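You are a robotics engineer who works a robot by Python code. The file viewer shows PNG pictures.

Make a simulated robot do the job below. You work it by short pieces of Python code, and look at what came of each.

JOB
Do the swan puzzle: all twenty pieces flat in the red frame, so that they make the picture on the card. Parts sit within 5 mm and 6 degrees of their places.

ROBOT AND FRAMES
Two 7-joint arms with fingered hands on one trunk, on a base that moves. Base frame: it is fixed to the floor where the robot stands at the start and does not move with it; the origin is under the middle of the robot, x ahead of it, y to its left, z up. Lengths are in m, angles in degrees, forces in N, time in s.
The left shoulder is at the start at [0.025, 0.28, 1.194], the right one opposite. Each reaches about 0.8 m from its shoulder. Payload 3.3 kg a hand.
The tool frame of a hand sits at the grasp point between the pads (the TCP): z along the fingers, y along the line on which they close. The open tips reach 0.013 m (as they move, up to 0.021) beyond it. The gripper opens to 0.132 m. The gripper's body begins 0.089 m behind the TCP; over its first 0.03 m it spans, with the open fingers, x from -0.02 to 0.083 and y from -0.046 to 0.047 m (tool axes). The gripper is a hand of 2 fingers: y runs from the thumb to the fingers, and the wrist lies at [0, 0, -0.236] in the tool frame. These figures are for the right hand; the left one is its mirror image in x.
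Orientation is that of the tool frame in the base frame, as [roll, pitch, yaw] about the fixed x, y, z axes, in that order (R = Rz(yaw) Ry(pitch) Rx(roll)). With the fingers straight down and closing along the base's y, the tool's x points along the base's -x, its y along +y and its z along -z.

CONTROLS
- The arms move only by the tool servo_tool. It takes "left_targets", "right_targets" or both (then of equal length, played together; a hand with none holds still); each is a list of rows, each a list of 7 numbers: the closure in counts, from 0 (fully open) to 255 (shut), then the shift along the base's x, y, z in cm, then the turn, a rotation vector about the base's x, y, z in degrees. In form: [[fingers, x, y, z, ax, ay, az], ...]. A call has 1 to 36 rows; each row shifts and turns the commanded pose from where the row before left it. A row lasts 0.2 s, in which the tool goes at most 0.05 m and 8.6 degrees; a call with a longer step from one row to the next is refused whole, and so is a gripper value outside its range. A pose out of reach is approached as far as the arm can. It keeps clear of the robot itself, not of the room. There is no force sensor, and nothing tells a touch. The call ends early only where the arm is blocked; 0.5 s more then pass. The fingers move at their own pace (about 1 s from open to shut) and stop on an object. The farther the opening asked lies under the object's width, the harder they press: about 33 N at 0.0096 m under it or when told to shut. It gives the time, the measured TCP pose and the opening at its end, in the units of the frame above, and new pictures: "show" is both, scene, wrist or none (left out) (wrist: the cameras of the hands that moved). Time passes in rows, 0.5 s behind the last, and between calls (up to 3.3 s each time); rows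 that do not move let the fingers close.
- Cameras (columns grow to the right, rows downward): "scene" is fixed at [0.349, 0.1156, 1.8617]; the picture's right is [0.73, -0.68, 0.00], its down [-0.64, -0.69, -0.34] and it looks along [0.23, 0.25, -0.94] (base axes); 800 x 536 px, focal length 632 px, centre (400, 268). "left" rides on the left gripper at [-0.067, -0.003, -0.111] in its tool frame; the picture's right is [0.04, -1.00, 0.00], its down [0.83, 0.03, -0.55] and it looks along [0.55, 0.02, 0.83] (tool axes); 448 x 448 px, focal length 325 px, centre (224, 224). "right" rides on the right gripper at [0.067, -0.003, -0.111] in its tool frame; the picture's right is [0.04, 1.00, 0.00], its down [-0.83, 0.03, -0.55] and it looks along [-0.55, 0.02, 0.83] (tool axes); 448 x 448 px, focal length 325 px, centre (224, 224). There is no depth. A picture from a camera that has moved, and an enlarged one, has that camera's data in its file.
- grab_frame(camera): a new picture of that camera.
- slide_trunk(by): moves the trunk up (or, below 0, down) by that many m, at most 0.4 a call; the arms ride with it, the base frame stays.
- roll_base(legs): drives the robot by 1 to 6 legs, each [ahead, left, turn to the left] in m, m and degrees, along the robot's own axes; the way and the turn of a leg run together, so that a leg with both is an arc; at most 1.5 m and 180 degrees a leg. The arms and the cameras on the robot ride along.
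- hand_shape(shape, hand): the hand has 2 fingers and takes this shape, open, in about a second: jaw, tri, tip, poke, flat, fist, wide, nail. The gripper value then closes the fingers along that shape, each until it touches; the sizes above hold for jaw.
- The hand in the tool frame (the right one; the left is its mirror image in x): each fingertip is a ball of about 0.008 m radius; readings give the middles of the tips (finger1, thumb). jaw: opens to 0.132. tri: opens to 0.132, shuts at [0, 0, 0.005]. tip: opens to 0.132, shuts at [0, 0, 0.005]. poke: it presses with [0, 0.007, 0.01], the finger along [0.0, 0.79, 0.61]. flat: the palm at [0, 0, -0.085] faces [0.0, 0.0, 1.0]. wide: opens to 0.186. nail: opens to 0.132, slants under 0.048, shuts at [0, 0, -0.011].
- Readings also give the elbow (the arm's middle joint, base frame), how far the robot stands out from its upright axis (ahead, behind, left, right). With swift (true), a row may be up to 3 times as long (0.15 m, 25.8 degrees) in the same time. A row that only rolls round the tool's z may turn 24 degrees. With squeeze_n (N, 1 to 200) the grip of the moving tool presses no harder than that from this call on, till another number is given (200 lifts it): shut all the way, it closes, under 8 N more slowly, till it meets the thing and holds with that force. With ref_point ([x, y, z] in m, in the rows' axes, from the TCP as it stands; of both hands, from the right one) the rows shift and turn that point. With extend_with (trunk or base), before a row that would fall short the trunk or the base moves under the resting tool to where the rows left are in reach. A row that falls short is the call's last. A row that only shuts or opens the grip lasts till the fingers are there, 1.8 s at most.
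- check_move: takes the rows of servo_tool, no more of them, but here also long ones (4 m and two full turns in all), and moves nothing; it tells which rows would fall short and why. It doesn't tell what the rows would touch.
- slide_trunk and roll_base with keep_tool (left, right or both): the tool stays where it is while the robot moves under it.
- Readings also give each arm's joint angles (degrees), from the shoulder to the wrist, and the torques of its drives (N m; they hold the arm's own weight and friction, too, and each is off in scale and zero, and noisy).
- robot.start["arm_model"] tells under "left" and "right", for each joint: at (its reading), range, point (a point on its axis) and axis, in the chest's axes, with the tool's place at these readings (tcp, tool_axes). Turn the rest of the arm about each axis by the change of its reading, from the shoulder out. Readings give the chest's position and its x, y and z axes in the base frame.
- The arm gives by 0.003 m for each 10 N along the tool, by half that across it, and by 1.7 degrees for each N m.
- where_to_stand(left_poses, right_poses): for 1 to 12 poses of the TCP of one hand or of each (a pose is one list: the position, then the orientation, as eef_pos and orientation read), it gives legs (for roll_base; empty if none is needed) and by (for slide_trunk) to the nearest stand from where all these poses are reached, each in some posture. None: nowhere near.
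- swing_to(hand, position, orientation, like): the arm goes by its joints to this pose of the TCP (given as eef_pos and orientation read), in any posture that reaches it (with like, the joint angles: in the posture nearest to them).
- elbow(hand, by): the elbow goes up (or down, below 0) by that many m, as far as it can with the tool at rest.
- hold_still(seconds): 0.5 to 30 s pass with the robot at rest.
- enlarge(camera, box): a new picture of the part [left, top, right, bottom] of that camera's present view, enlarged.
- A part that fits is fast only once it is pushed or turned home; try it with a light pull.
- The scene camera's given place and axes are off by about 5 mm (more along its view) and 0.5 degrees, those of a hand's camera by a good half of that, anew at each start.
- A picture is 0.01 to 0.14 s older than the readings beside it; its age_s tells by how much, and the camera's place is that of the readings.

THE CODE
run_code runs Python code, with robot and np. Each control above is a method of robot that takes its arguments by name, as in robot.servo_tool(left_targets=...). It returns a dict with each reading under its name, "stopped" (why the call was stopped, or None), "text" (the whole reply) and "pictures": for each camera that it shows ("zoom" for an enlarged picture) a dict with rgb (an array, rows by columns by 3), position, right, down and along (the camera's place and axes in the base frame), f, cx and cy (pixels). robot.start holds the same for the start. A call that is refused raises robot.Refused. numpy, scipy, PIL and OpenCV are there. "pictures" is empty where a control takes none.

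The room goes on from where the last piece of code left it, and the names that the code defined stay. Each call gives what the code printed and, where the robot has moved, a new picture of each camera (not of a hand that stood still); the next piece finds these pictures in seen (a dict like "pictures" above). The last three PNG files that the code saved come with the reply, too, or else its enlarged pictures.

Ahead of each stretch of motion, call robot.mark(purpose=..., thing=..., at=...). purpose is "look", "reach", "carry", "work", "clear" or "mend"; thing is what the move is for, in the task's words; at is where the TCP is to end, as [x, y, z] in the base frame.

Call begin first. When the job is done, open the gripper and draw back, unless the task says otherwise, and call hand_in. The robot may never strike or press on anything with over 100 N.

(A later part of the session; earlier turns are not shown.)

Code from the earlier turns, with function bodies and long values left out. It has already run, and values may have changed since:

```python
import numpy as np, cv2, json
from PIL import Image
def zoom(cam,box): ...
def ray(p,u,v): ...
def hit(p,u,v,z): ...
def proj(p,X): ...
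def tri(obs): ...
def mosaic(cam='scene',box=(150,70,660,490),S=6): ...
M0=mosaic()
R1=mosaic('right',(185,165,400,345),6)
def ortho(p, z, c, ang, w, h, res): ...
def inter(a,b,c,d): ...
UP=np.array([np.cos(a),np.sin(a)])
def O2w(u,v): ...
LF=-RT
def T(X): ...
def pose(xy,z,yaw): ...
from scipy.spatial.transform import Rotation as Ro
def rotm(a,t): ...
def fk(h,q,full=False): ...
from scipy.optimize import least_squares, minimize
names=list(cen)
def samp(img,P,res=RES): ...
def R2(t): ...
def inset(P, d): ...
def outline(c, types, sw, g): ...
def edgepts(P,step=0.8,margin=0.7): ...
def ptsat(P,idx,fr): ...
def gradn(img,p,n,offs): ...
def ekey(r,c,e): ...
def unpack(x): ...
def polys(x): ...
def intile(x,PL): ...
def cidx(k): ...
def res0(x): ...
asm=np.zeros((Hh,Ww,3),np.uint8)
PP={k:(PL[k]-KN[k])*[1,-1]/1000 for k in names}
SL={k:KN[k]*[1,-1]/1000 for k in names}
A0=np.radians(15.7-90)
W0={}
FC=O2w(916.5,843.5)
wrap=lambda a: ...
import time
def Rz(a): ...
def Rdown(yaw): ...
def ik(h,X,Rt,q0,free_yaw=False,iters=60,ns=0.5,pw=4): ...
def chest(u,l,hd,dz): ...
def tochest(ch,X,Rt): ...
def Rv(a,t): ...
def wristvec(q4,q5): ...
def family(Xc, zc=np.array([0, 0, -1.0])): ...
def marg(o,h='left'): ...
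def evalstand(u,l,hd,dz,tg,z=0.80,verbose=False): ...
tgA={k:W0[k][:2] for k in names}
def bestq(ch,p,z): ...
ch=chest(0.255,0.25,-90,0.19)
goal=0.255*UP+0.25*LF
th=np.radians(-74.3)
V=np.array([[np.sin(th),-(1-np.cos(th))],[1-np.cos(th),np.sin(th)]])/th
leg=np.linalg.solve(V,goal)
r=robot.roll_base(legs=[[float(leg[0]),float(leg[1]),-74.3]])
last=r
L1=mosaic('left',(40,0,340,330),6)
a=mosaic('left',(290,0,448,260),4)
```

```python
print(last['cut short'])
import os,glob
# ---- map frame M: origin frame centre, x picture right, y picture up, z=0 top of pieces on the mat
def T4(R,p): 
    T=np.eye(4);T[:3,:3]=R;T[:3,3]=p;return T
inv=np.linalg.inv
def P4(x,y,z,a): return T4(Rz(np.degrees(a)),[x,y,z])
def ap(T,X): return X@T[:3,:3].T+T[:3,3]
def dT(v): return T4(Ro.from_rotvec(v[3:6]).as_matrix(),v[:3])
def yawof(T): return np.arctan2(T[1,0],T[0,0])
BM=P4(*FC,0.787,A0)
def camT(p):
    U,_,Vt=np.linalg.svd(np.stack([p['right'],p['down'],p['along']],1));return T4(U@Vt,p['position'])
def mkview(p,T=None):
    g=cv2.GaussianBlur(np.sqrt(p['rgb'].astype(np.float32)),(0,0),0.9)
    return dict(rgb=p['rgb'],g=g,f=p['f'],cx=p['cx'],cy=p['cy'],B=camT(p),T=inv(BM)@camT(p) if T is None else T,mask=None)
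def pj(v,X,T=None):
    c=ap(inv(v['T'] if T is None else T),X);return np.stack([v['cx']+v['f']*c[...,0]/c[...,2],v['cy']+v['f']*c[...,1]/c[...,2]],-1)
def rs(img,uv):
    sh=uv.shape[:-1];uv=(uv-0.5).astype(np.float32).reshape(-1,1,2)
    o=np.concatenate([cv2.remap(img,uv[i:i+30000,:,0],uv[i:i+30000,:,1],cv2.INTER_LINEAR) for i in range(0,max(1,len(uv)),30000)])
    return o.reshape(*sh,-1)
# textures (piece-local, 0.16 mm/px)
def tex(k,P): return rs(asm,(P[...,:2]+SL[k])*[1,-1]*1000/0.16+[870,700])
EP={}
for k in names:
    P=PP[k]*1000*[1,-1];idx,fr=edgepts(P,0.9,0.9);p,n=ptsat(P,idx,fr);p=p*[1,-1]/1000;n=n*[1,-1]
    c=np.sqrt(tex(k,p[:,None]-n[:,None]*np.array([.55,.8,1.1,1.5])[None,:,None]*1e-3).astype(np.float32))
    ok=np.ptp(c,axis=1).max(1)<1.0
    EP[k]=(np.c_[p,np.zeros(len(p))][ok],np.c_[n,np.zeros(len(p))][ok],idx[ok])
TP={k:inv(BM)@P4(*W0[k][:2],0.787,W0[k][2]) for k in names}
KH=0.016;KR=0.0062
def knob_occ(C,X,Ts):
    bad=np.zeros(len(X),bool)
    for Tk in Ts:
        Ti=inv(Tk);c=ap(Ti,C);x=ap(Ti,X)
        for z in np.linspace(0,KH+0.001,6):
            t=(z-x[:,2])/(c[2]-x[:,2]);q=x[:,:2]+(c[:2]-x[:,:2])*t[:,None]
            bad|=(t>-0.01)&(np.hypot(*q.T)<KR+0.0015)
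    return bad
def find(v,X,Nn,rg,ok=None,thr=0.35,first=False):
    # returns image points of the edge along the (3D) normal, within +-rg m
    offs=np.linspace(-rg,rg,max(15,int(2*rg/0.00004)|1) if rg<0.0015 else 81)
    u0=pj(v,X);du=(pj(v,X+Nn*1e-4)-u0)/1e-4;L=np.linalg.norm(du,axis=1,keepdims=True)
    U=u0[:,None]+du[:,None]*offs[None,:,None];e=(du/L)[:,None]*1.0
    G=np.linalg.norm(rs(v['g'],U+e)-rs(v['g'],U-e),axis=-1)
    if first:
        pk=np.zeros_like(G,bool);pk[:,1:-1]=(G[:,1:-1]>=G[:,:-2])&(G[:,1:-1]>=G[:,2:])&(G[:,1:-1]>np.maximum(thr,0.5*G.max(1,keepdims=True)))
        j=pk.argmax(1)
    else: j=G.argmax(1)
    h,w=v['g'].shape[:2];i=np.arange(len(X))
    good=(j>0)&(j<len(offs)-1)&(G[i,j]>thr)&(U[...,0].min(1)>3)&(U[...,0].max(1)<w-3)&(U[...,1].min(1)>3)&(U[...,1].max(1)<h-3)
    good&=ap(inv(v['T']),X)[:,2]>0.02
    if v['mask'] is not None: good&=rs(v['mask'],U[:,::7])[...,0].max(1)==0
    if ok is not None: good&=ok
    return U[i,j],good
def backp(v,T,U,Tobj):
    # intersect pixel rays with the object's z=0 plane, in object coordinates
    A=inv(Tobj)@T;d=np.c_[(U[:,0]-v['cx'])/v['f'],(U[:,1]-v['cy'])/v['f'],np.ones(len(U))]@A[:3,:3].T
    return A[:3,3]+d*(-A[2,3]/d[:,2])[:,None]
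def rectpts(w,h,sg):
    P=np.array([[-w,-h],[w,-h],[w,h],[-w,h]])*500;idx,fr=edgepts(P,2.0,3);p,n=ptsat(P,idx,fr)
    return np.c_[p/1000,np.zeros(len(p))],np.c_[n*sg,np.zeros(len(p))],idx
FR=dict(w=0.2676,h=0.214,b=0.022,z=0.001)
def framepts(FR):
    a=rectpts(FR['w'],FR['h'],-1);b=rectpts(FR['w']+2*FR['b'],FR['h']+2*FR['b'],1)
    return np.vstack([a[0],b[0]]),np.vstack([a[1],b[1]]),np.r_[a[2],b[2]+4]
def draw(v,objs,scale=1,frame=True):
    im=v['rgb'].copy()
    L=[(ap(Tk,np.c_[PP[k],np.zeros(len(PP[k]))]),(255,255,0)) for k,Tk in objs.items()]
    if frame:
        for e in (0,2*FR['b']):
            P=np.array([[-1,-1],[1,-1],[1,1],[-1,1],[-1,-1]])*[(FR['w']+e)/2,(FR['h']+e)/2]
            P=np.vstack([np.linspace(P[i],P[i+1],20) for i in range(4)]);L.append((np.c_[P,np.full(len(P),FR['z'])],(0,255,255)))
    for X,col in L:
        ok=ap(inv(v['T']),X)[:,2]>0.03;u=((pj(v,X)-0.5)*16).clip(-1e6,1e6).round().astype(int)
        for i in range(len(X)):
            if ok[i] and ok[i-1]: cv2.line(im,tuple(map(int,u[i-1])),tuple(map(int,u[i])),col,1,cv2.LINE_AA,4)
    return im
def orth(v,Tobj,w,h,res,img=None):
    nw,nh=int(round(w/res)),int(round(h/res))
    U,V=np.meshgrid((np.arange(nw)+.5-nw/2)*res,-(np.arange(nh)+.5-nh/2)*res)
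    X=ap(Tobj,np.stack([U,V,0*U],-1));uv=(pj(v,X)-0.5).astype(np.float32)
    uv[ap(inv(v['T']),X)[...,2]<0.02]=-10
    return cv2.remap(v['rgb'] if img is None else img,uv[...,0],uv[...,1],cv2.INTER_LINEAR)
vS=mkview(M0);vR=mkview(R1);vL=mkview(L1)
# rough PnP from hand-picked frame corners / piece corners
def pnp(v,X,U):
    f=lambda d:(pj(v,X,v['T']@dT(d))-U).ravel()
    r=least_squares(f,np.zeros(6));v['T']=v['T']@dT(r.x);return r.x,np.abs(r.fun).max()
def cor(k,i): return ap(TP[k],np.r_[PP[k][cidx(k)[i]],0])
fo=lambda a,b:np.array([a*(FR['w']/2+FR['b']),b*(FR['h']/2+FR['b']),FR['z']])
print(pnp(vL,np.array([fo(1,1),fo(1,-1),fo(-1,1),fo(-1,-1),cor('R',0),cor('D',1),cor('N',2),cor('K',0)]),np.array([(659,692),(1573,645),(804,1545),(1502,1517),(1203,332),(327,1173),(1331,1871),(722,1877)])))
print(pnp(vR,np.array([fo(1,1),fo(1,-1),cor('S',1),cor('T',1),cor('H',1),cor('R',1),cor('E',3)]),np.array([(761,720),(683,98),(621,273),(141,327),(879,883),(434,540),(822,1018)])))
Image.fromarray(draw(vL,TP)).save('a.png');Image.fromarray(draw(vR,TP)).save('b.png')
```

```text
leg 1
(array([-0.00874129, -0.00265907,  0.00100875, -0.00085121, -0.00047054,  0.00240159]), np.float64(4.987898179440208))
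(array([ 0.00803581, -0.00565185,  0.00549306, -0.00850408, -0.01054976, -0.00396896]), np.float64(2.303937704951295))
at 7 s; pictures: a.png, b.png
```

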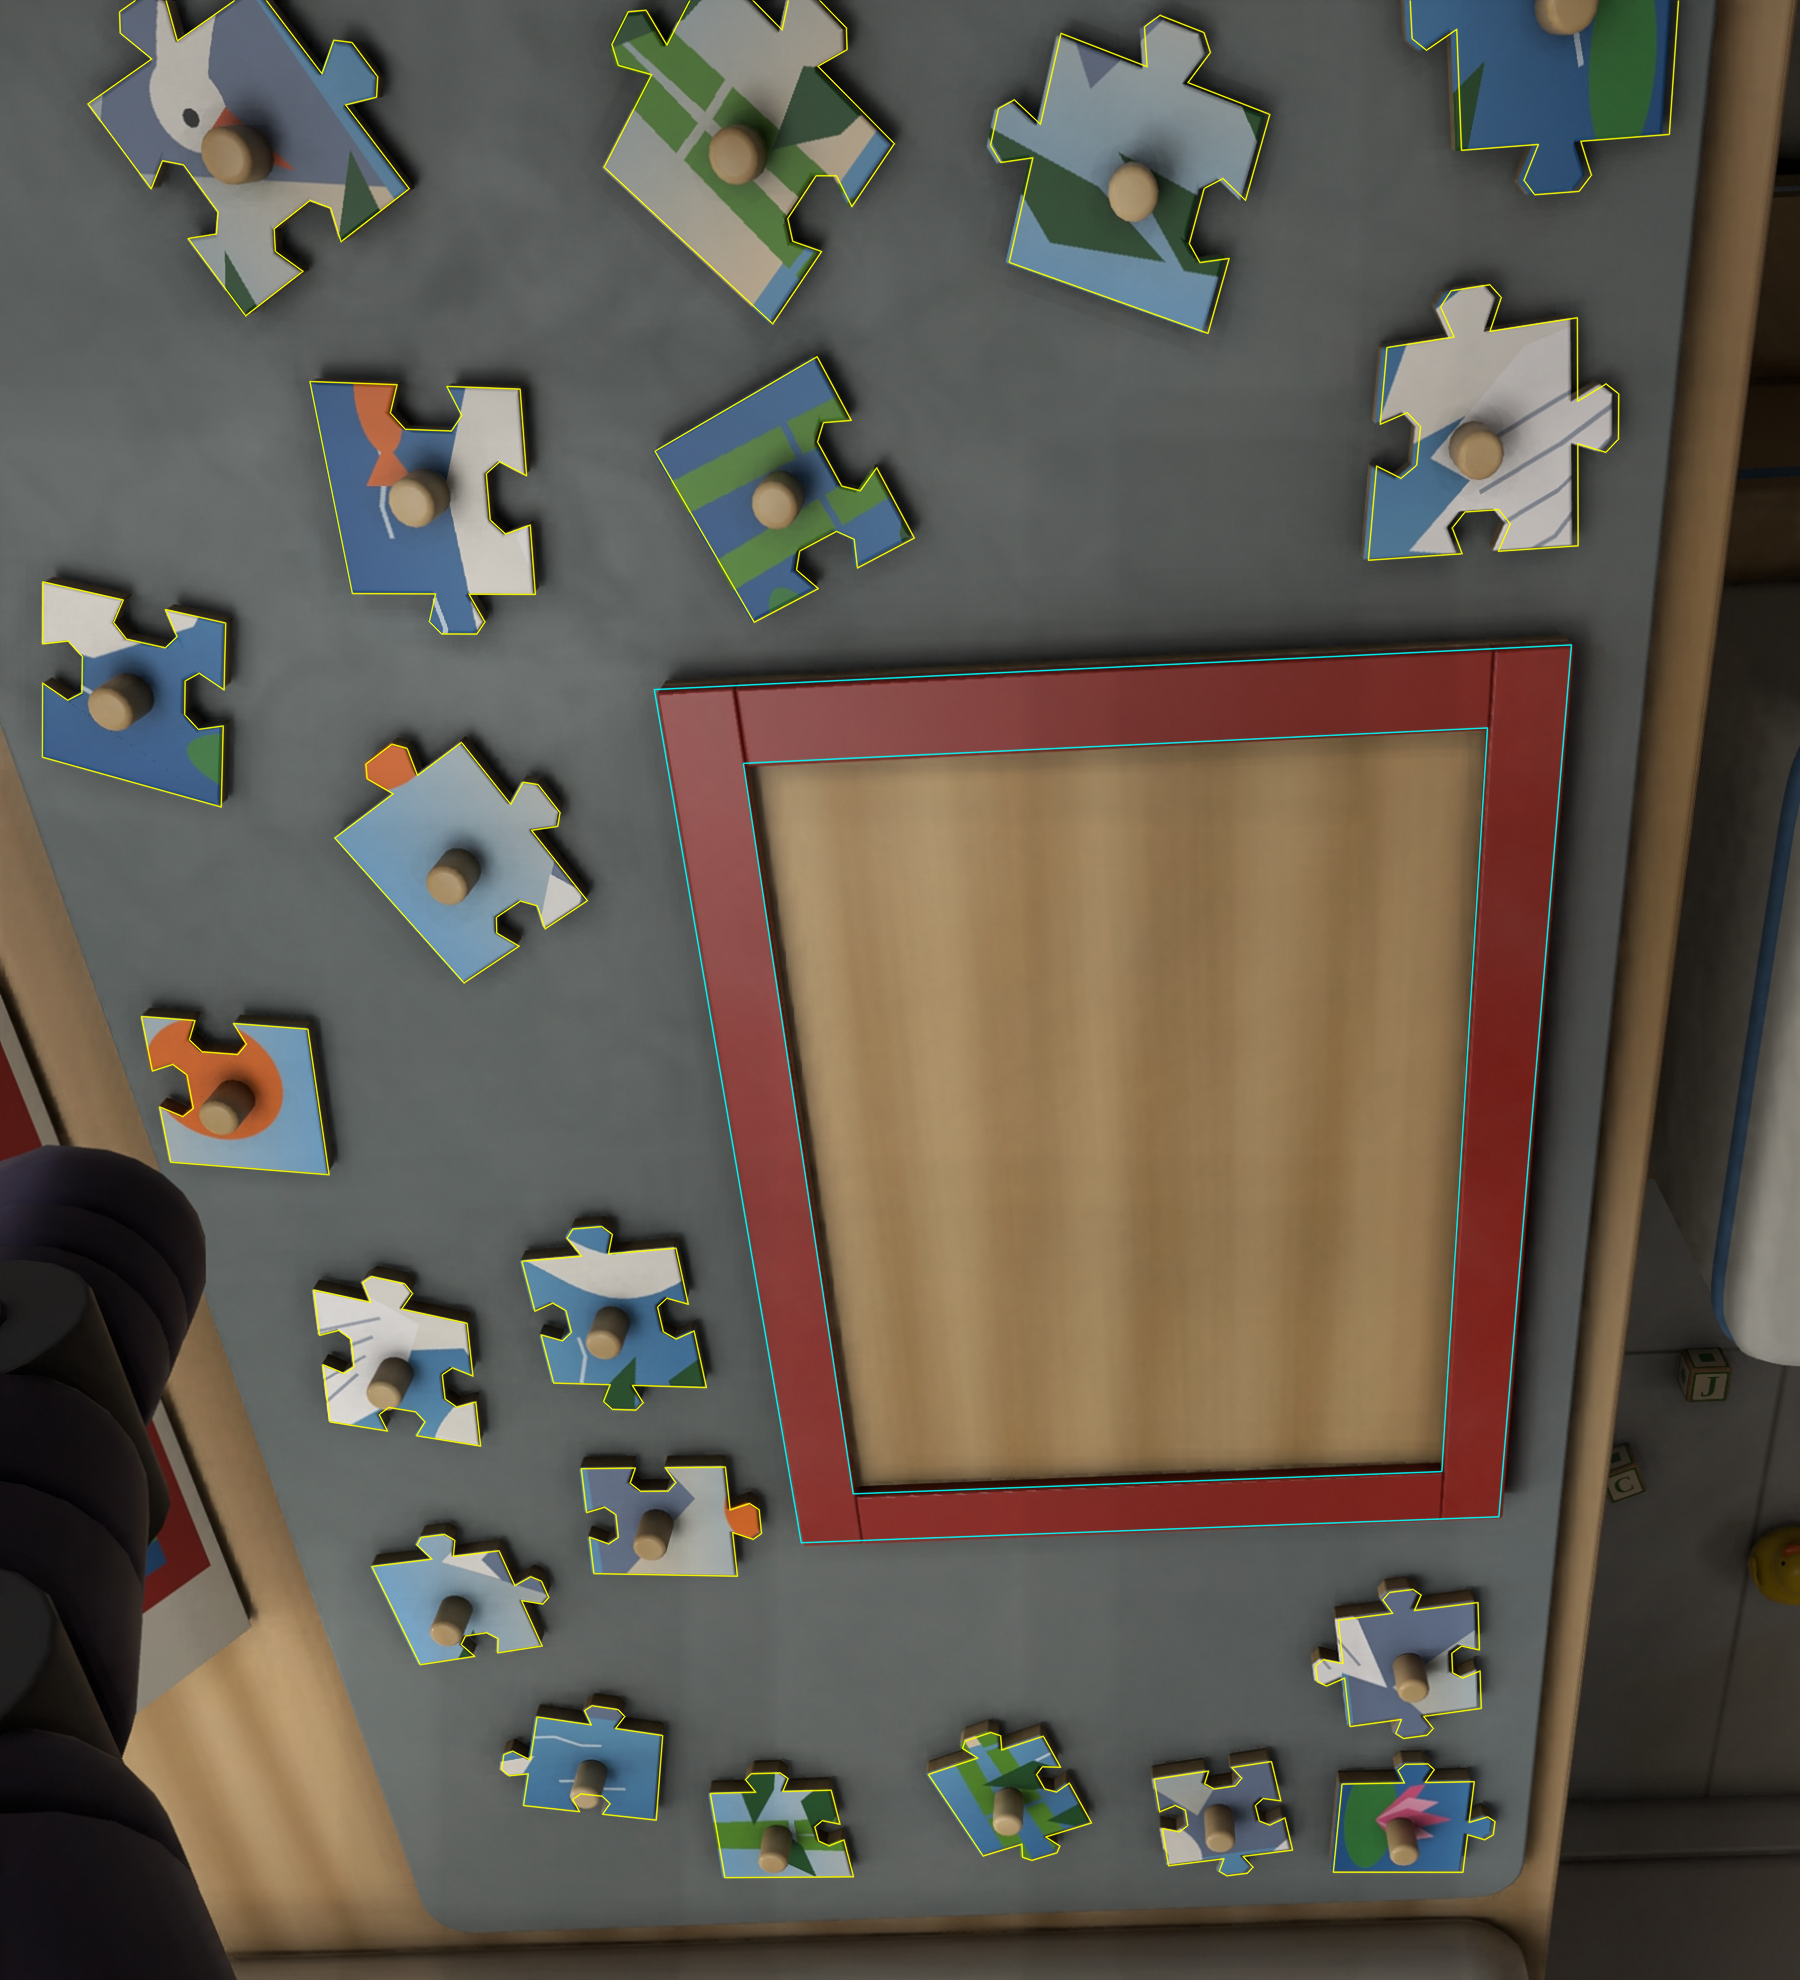

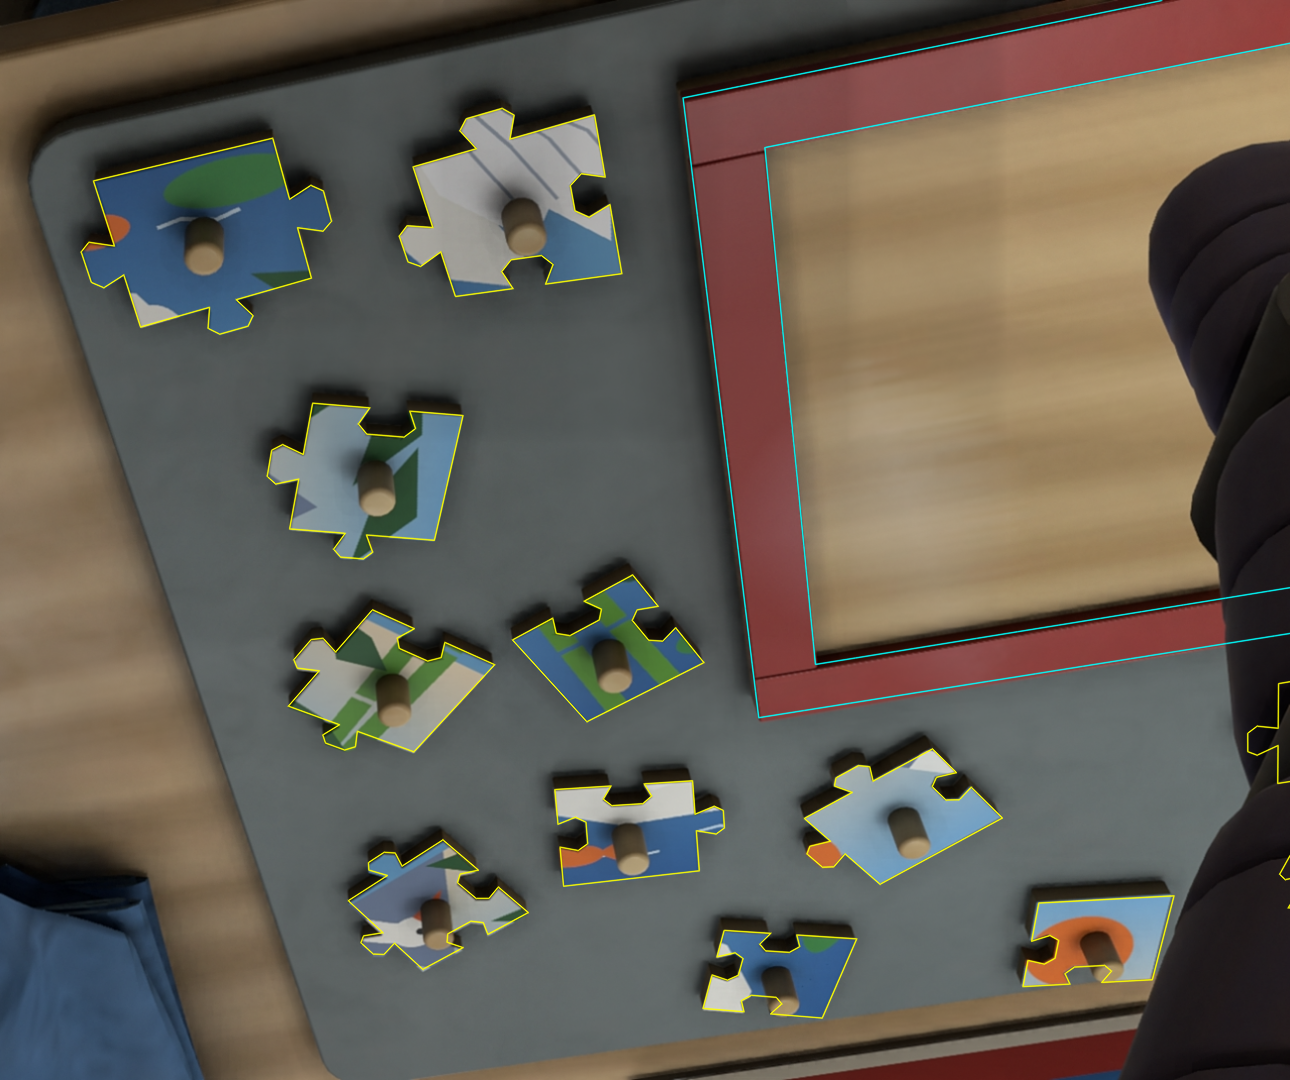

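```python
def observe(v,TPd,rg,frame=True,first=False,occ=None,minpts=12):
    C=v['T'][:3,3];o={}
    for k,Tk in TPd.items():
        X=ap(Tk,EP[k][0]);Nn=EP[k][1]@Tk[:3,:3].T
        u=pj(v,Tk[:3,3]);h,w=v['g'].shape[:2]
        if ap(inv(v['T']),Tk[:3,3])[2]<0.03 or not(-0.3*w<u[0]<1.3*w and -0.3*h<u[1]<1.3*h): continue
        near=[T for T in TPd.values() if np.linalg.norm(T[:2,3]-Tk[:2,3])<0.09]
        ok=~knob_occ(C,X,near)
        if occ is not None: ok&=~occ(k,X)
        U,g=find(v,X,Nn,rg,ok,first=first)
        if g.sum()>=minpts:o[k]=(EP[k][0][g],EP[k][1][g],U[g])
    if frame:
        X,Nn,idx=framepts(FR);Xw=X+[0,0,FR['z']]
        ok=~knob_occ(C,Xw,list(TPd.values()))
        if occ is not None: ok&=~occ('frame',Xw)
        U,g=find(v,Xw,Nn,rg,ok,first=first)
        if g.sum()>=minpts:o['frame']=(idx[g],Nn[g],U[g])
    return o
def fres(v,T,ob,FR):
    idx,Nn,U=ob;q=backp(v,T,U,P4(0,0,FR['z'],0))
    half=np.where(idx%2==0,FR['h'],FR['w'])/2
    return (q*Nn).sum(1)-np.where(idx<4,-half,half+FR['b'])
def pres(v,T,ob,Tk):
    X,Nn,U=ob;return ((backp(v,T,U,Tk)-X)*Nn).sum(1)
views=[vS,vR,vL]
m=np.zeros(vR['g'].shape[:2],np.float32);m[:,1130:]=1;vR['mask']=m
for rg in (0.002,0.001,0.0006,0.0005):
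    OB=[observe(v,TP,rg) for v in views]
    def un(x):
        Ts=[v['T']@dT(x[6*i:6*i+6]) for i,v in enumerate(views)]
        Tp={k:TP[k]@P4(x[18+3*i],x[19+3*i],0,x[20+3*i]) for i,k in enumerate(names)}
        F={k:FR[k]+x[78+i] for i,k in enumerate('whbz')};return Ts,Tp,F
    def res(x):
        Ts,Tp,F=un(x);R=[]
        for v,T,o in zip(views,Ts,OB):
            for k,ob in o.items(): R.append(fres(v,T,ob,F) if k=='frame' else pres(v,T,ob,Tp[k]))
        return np.concatenate(R)*1000
    r=least_squares(res,np.zeros(82),loss='cauchy',f_scale=rg*250,x_scale=1e-3,max_nfev=15)
    Ts,TP,FR=un(r.x)
    for v,T in zip(views,Ts):v['T']=T
    print(rg,len(r.fun),np.median(np.abs(r.fun)).round(3),{k:round(x*1000,2) for k,x in FR.items()})
for v in views:
    B=v['B']@inv(v['T']);print(B[:3,3].round(4),Ro.from_matrix(B[:3,:3]).as_euler('xyz',degrees=True).round(2),v['T'][:3,3].round(4),v['B'][:3,3])
for a,b in ((0,1),(0,2),(1,2)): print(np.linalg.norm(views[a]['T'][:3,3]-views[b]['T'][:3,3])/np.linalg.norm(views[a]['B'][:3,3]-views[b]['B'][:3,3]))
# side views: rectify vertical planes
def vplane(v,X0,t,w,z0,z1,res=0.00005):
    U,Z=np.meshgrid(np.arange(-w/2,w/2,res),np.arange(z1,z0,-res))
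    X=X0+U[...,None]*t+Z[...,None]*np.array([0,0,1.]);im=rs(v['rgb'],pj(v,X));im=(255*(im/255.)**0.5).astype(np.uint8)
    for z in range(int(np.ceil(z0*1000)),int(z1*1000)+1):
        y=int((z1-z/1000)/res);cv2.line(im,(0,y),(25 if z%5==0 else 10,y),(255,255,0),1)
        if z%5==0:cv2.putText(im,str(z),(28,y+5),0,0.5,(255,255,0),1)
    return im
ims=[]
ims.append(vplane(vL,np.array([-FR['w']/2,0,0]),np.array([0,1.,0]),0.02,-0.016,0.02))
ims.append(vplane(vR,np.array([0.11,FR['h']/2,0]),np.array([1.,0,0]),0.02,-0.016,0.02))
ims.append(vplane(vR,np.array([0.11,-FR['h']/2-FR['b'],0]),np.array([1.,0,0]),0.02,-0.016,0.02))
Tk=TP['D'];ims.append(vplane(vR,ap(Tk,np.r_[(PP['D'][0]+PP['D'][1])/2,0]),Tk[:3,0],0.02,-0.016,0.02))
d=TP['N'][:3,3]-vL['T'][:3,3];d=np.array([-d[1],d[0],0]);ims.append(vplane(vL,TP['N'][:3,3],d/np.linalg.norm(d),0.02,-0.016,0.02))
Image.fromarray(np.hstack(ims)).save('a.png')
```

```text
0.002 11014 0.074 {'w': np.float64(266.31), 'h': np.float64(213.67), 'b': np.float64(21.66), 'z': np.float64(5.48)}
0.001 11007 0.074 {'w': np.float64(266.31), 'h': np.float64(213.71), 'b': np.float64(21.61), 'z': np.float64(5.6)}
0.0006 11006 0.073 {'w': np.float64(266.36), 'h': np.float64(213.67), 'b': np.float64(21.6), 'z': np.float64(5.59)}
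0.0005 10971 0.074 {'w': np.float64(266.39), 'h': np.float64(213.68), 'b': np.float64(21.59), 'z': np.float64(5.55)}
[0.5453 0.3802 0.786 ] [  0.18   0.07 -74.23] [ 0.2001 -0.2575  1.0767] [0.349  0.1156 1.8617]
[0.5428 0.3789 0.7921] [ -0.04   0.32 -74.12] [ 0.2213 -0.4068  0.5245] [0.2133 0.052  1.3156]
[0.5371 0.3798 0.787 ] [  0.28   0.11 -74.11] [ 0.3    -0.0024  0.5654] [0.6146 0.0888 1.3518]
1.010809556578023
1.007817593487566
1.0231229004392917
at 7 s; pictures: a.png
```

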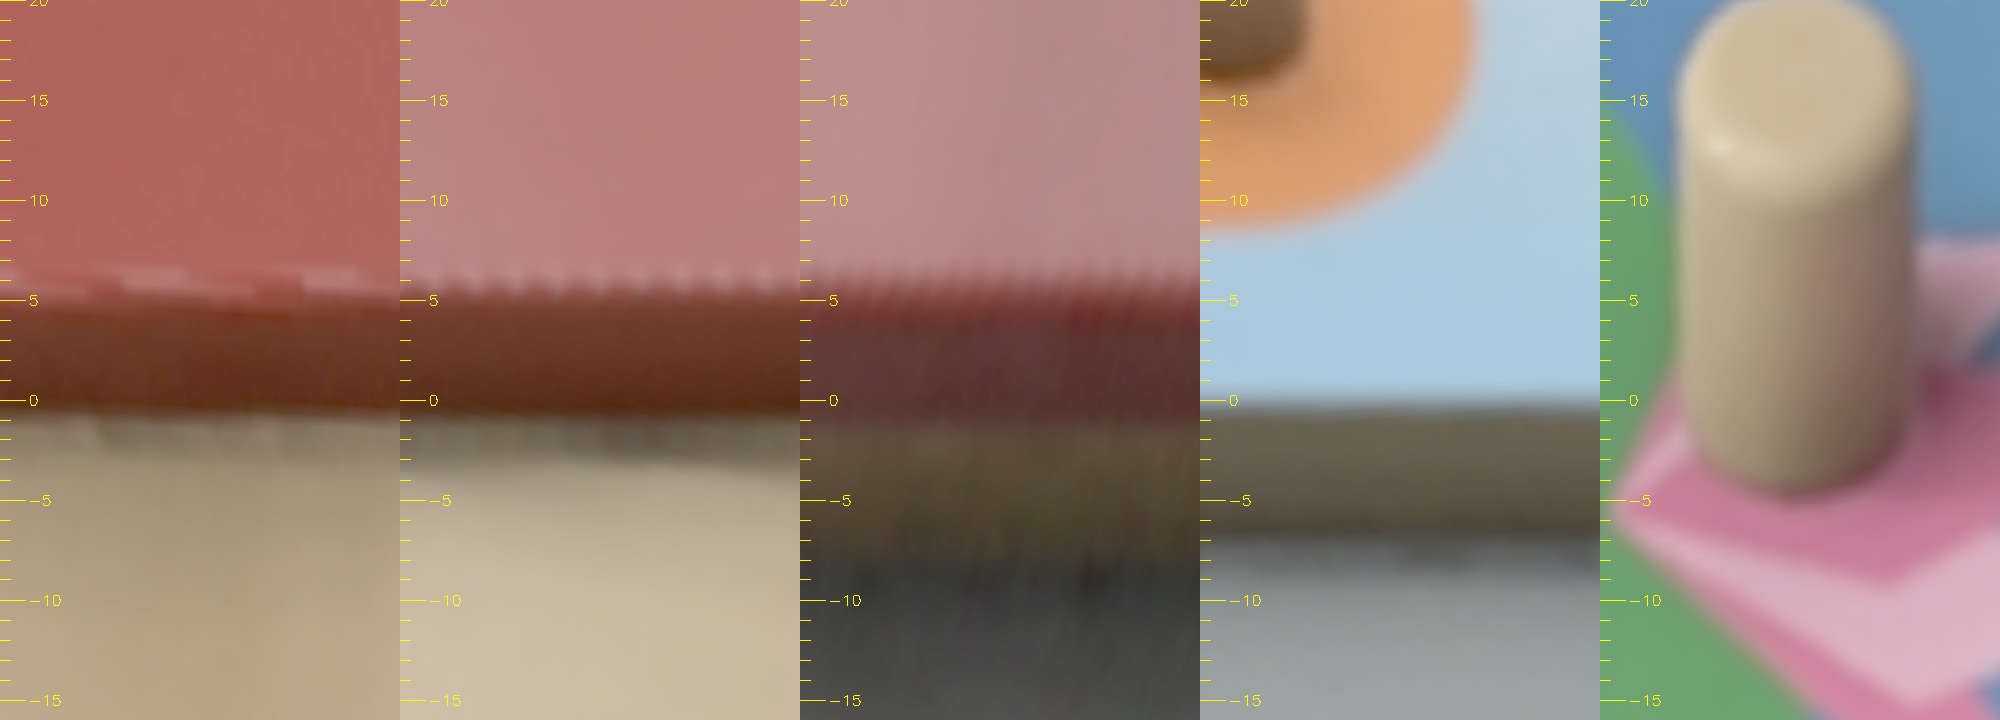

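```python
BM=P4(0.5400,0.3797,0.787,np.radians(-74.13))
H='left'
def Rgam(g): return Rdown(g+15.7-180)
def famq(Xb,g,rd,sel=None):
    Rc=np.array(rd['chest axes']).T;X=Rc.T@(np.array(Xb)-rd['chest position']);o=family(X,Rc.T@[0,0,-1.])
    o=o[(o[:,2]<-10)&(o[:,0]<110)];o=o[marg(o).min(1).argmax()]
    x0=Rc@o[9:12];return np.r_[o[:6],wrap(g+15.7-180-np.degrees(np.arctan2(x0[1],x0[0])))]
Xp=ap(BM,TP['P'][:3,3]);print(Xp,np.degrees(yawof(TP['P'])))
goal=Xp+[0,0,0.17];q=famq(goal,-21,last);print(q)
q0=np.array(last['left_joint angles']);Rc=np.array(last['chest axes']).T
for t in np.linspace(0,1,6):
    X,Rt,P,A=fk('left',q0+(q-q0)*t,True);print((Rc@X+last['chest position']).round(3),(Rc@Rt)[:,2].round(2),(Rc@P[3]+last['chest position']).round(3))
robot.mark(purpose='reach',thing='puzzle piece (bottom left corner)',at=[float(a) for a in Xp+[0,0,0.015]])
r=robot.swing_to(hand='left',position=[float(a) for a in goal],orientation=[180,0,float(wrap(-21+15.7-180))],like=[float(a) for a in q]);print(r['text']);last=r
CMD=T4(Rgam(-21),goal)
```

```text
[0.67916165 0.20677291 0.787     ] -156.0935773751336
[  87.00082571   79.36063261 -119.79892864  115.72329623  -60.          -14.27215429  -78.17683517]
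[0.596 0.156 1.243] [ 0. -0. -1.] [0.642 0.363 1.605]
[0.675 0.17  1.22 ] [-0.03 -0.19 -0.98] [0.675 0.435 1.558]
[0.707 0.189 1.154] [-0.08 -0.27 -0.96] [0.702 0.472 1.489]
[0.694 0.195 1.071] [-0.15 -0.25 -0.96] [0.723 0.465 1.421]
[0.668 0.197 1.   ] [-0.15 -0.14 -0.98] [0.737 0.424 1.375]
[0.68  0.205 0.958] [ 0. -0. -1.] [0.743 0.366 1.366]
time_s: 10.7
left_eef_pos: [0.6793, 0.2065, 0.9567]
left_orientation: [179.9, 0.0, 174.7]
left_grip_width: 0.1319
left_shape: jaw
left_fingertips: [[-0.0004, 0.0743, 0.0048], [0.0, -0.0749, 0.0053]]
left_joint angles: [78.1, 80.3, -109.3, 116.7, -62.5, -15.3, -78.0]
left_joint torques: [5.27, 1.92, 4.64, 0.73, 0.04, -0.05, 0.05]
left_elbow: [0.7441, 0.3708, 1.36]
right_eef_pos: [0.303, 0.0546, 1.3954]
right_orientation: [-180.0, -0.1, 105.6]
right_grip_width: 0.1319
right_shape: jaw
right_fingertips: [[-0.0001, 0.0739, 0.0053], [0.0001, -0.0742, 0.0047]]
right_joint angles: [164.4, -19.4, -132.3, 72.2, 6.8, 82.9, 147.4]
right_joint torques: [7.38, 8.77, -0.13, -5.7, -0.24, -0.15, 0.02]
right_elbow: [0.0494, 0.1583, 1.6363]
trunk travel left (down, up): [-0.664, 0.097]
robot x, y, heading: [0.1767, 0.3097, -74.3]
stands out: [0.328, 0.28, 0.632, 0.343]
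chest position: [0.1808, 0.3061, 1.3836]
chest axes: [[0.2691, -0.9631, -0.0036], [0.9631, 0.2691, -0.0027], [0.0036, -0.0028, 1.0]]
at 11 s; pictures: scene, left
```

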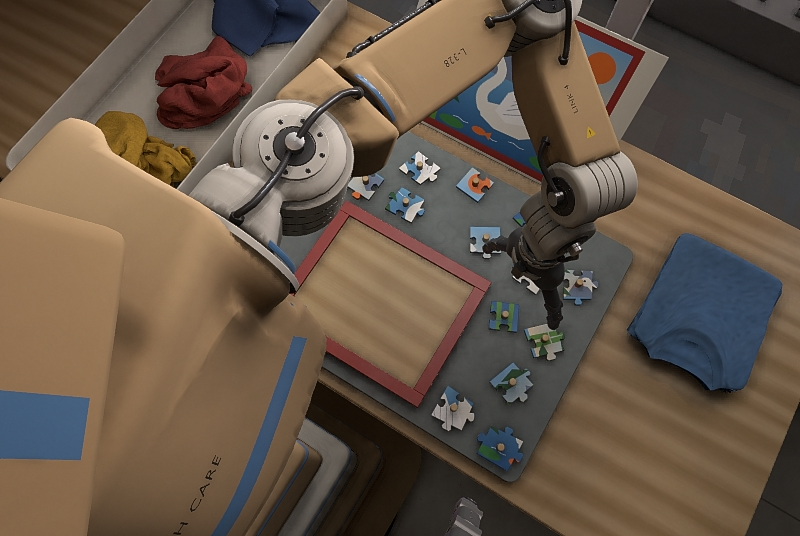

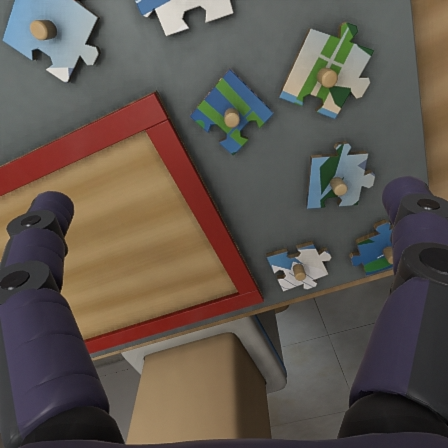

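```python
def toolT(rd): return T4(Ro.from_euler('xyz',rd['left_orientation'],degrees=True).as_matrix(),rd['left_eef_pos'])
def snap(S=4,box=(0,0,448,448)):
    x0,y0,x1,y1=box;base=robot.grab_frame(camera='left')['pictures']['left']
    W=448//S
    out=np.zeros(((y1-y0)*S,(x1-x0)*S,3),np.float32);wt=np.zeros(out.shape[:2],np.float32)
    big=dict(base);big['f']=325.1*S;big['cx']=(224-x0)*S;big['cy']=(224-y0)*S
    nx=int(np.ceil((x1-x0-8)/(W-8)));ny=int(np.ceil((y1-y0-8)/(W-8)))
    for y in np.linspace(y0,y1-W,ny).round().astype(int):
        for x in np.linspace(x0,x1-W,nx).round().astype(int):
            p=zoom('left',[int(x),int(y),int(x+W),int(y+W)]);k=big['f']/p['f']
            A=np.array([[k,0,big['cx']-k*p['cx']+0.5*k-0.5],[0,k,big['cy']-k*p['cy']+0.5*k-0.5]])
            a=np.minimum(np.arange(448)+.1,447.1-np.arange(448));m=np.minimum.outer(a,a).astype(np.float32).clip(0,30)
            sz=(out.shape[1],out.shape[0]);mm=cv2.warpAffine(m,A,sz)
            out+=cv2.warpAffine(p['rgb'].astype(np.float32),A,sz,borderMode=cv2.BORDER_REPLICATE)*mm[...,None];wt+=mm
    big['rgb']=(out/np.maximum(wt,1e-6)[...,None]).clip(0,255).astype(np.uint8)
    for f in glob.glob('*_zoom.png'):
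        try: os.remove(f)
        except: pass
    return big
def polymask(polys,S):
    m=np.zeros((448*S,448*S),np.float32)
    for P in polys: cv2.fillPoly(m,[(np.array(P)*S).astype(np.int32)],1)
    return m
OPENM=[[(0,235),(25,195),(55,186),(78,205),(68,290),(115,430),(115,448),(0,448)],[(448,190),(405,172),(378,195),(385,280),(335,430),(335,448),(448,448)],[(0,432),(448,432),(448,448),(0,448)]]
def locate(v,TPd,rgs=(0.003,0.002,0.001,0.0005,0.0004),occ=None,verbose=False):
    for rg in rgs:
        o=observe(v,TPd,rg,occ=occ);T0=v['T']
        def res(d):
            T=T0@dT(d);R=[fres(v,T,ob,FR) if k=='frame' else pres(v,T,ob,TPd[k]) for k,ob in o.items()]
            return np.concatenate(R+[d[:3]*0.01,d[3:]*0.003])*1000
        r=least_squares(res,np.zeros(6),loss='cauchy',f_scale=rg*250,x_scale=1e-3,max_nfev=20);v['T']=T0@dT(r.x)
    v['obs']=o
    info={k:(len(ob[2]),round(float(np.median(np.abs(fres(v,v['T'],ob,FR) if k=='frame' else pres(v,v['T'],ob,TPd[k]))))*1000,2)) for k,ob in o.items()}
    return info
XTC=inv(toolT(last))@camT(seen['left']);print(XTC.round(4))
t0=time.time();p=snap(4);print(time.time()-t0)
v=mkview(p,inv(BM)@toolT(last)@XTC);v['mask']=polymask(OPENM,4)
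print(locate(v,TP),time.time()-t0)
B=v['B']@inv(v['T']);print(B[:3,3].round(4),Ro.from_matrix(B[:3,:3]).as_euler('xyz',degrees=True).round(2))
LOG=[dict(cmd=CMD.copy(),rd=toolT(last),T=v['T'].copy(),B=v['B'],q=last['left_joint angles'])]
vOpen=v
Image.fromarray(draw(v,TP)).save('a.png')
```

```text
[[ 0.0409  0.8311  0.5546 -0.0686]
 [-0.9992  0.0334  0.0236 -0.0025]
 [ 0.0011 -0.5551  0.8318 -0.1115]
 [ 0.      0.      0.      1.    ]]
27.076265573501587
{'I': (13, 0.05), 'R': (33, 0.26), 'S': (59, 0.19), 'T': (27, 0.1), 'frame': (211, 0.07)} 28.48967719078064
[0.5418 0.3773 0.7915] [  0.92   0.1  -74.36]
at 11 s; pictures: a.png
```

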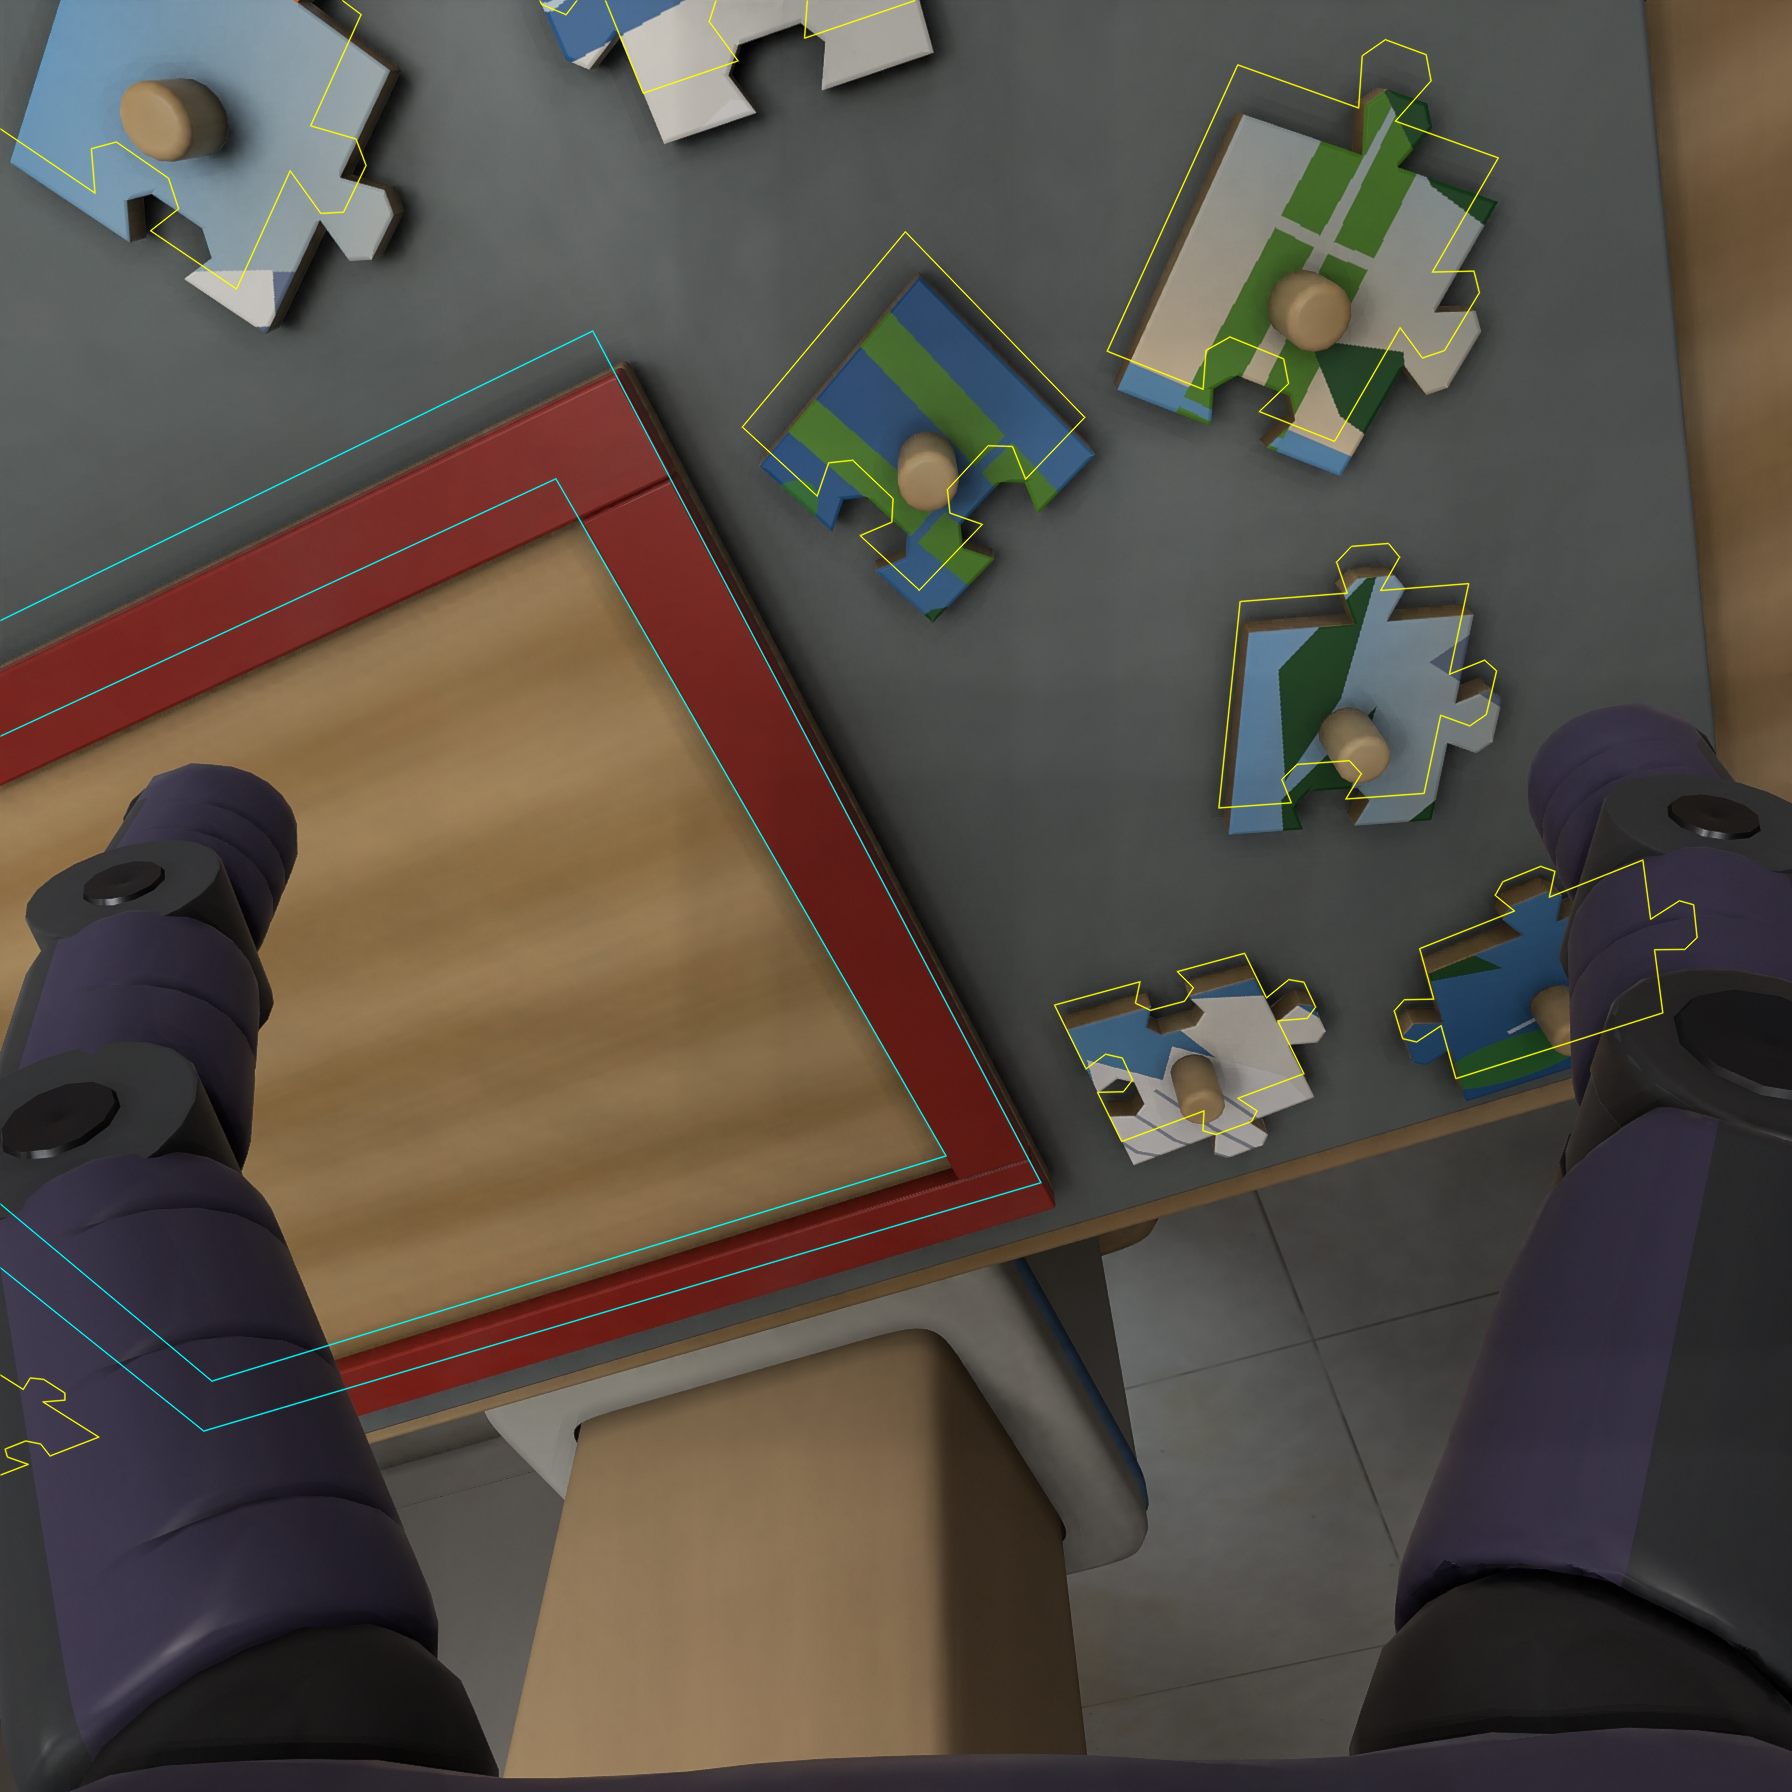

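```python
TR=0.0004
def template(k,ang=0,res=TR,ring=0.002,half=0.042):
    n=int(round(2*half/res));U,V=np.meshgrid((np.arange(n)+.5-n/2)*res,-(np.arange(n)+.5-n/2)*res)
    P=np.stack([U,V],-1)@R2(ang)
    t=tex(k,P).astype(np.float32)
    poly=((PP[k]@R2(ang).T*[1,-1]/res+n/2-0.5)*16).round().astype(np.int32)
    m=np.zeros((n,n),np.uint8);cv2.fillPoly(m,[poly],1,shift=4)
    mi=cv2.erode(m,np.ones((3,3)));t[m==0]=(55,52,48)
    mo=cv2.dilate(m,cv2.getStructuringElement(cv2.MORPH_ELLIPSE,(2*int(ring/res)+1,)*2)) if ring>0 else m
    M=((mi>0)|((mo>0)&(m==0)))&(np.hypot(U,V)>0.0165)
    return np.sqrt(t),M.astype(np.float32)
def match(v,k,Tk,rng=0.015,angs=(0,),ring=0.002,res=TR):
    w=0.084+2*rng
    im=np.sqrt(orth(v,Tk,w,w,res).astype(np.float32))
    val=orth(v,Tk,w,w,res,img=(np.ones(v['g'].shape[:2],np.float32) if v['mask'] is None else 1-v['mask']))>0.99
    val=val.astype(np.float32);best=(-1,)
    cc_=lambda a,b:cv2.matchTemplate(np.ascontiguousarray(a),np.ascontiguousarray(b),cv2.TM_CCORR)
    im=im-10
    for a in angs:
        t,M=template(k,a,res,ring);t=t-10;n=cc_(val,M)+1e-6;num=0;d1=0;d2=0
        for c in range(3):
            I=im[...,c]*val;T_=t[...,c]*M
            si=cc_(I,M);st=cc_(val,T_)
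            num=num+cc_(I,T_)-si*st/n;d1=d1+cc_(I*I,M)-si*si/n;d2=d2+cc_(val,T_*T_)-st*st/n
        sc_=num/np.sqrt(np.maximum(d1*d2,1e-3));sc_[n<0.3*M.sum()]=-1
        j=np.unravel_index(sc_.argmax(),sc_.shape)
        if sc_[j]>best[0]: best=(float(sc_[j]),(j[1]-(sc_.shape[1]-1)/2)*res,-(j[0]-(sc_.shape[0]-1)/2)*res,a,float(n[j]/M.sum()))
    return best
def coarse(v,TPd,rng=0.015,thr=0.6,verbose=True):
    X=[];U=[];h,w=v['g'].shape[:2];info={}
    for k,Tk in TPd.items():
        u=pj(v,Tk[:3,3]);z=ap(inv(v['T']),Tk[:3,3])[2]
        if z<0.03 or z>0.45 or not(0<u[0]<w and 0<u[1]<h): continue
        b=match(v,k,Tk,rng,ring=0.0008 if k in PLACED else 0.002)
        if b[0]>thr: X.append(Tk[:3,3]);U.append(pj(v,ap(Tk,np.array([b[1],b[2],0]))))
        info[k]=round(b[0],2)
    if X:
        X=np.array(X);U=np.array(U);T0=v['T'];z=ap(inv(T0),X)[:,2:3]
        f=lambda d:np.r_[((pj(v,X,T0@dT(d))-U)*z/v['f']).ravel()*1000,d[:3]*100,d[3:]*60]
        r=least_squares(f,np.zeros(6),loss='soft_l1',f_scale=0.7,x_scale=1e-3);v['T']=T0@dT(r.x)
        if verbose:print('coarse',info,(r.x*1000).round(1),np.abs(r.fun[:-6]).max().round(2))
    elif verbose: print('coarse none',info)
PLACED=[]
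v['T']=inv(BM)@toolT(last)@XTC
coarse(v,TP);print(locate(v,TP,(0.0015,0.001,0.0005,0.0004)))
B=v['B']@inv(v['T']);print(B[:3,3].round(4),Ro.from_matrix(B[:3,:3]).as_euler('xyz',degrees=True).round(2))
LOG[-1]['T']=v['T'].copy()
Image.fromarray(draw(v,TP)).save('a.png')
```

```text
coarse {'H': 0.88, 'P': 0.86, 'Q': 0.94, 'R': 0.93, 'S': 0.93, 'T': 0.84} [-6.7 -7.2  0.   1.9  3.2  3.5] 0.37
{'H': (145, 0.04), 'I': (101, 0.04), 'P': (30, 0.08), 'Q': (168, 0.04), 'R': (201, 0.05), 'S': (253, 0.07), 'T': (89, 0.09), 'frame': (453, 0.12)}
[0.5327 0.3746 0.7929] [  0.03   0.49 -74.07]
at 11 s; pictures: a.png
```

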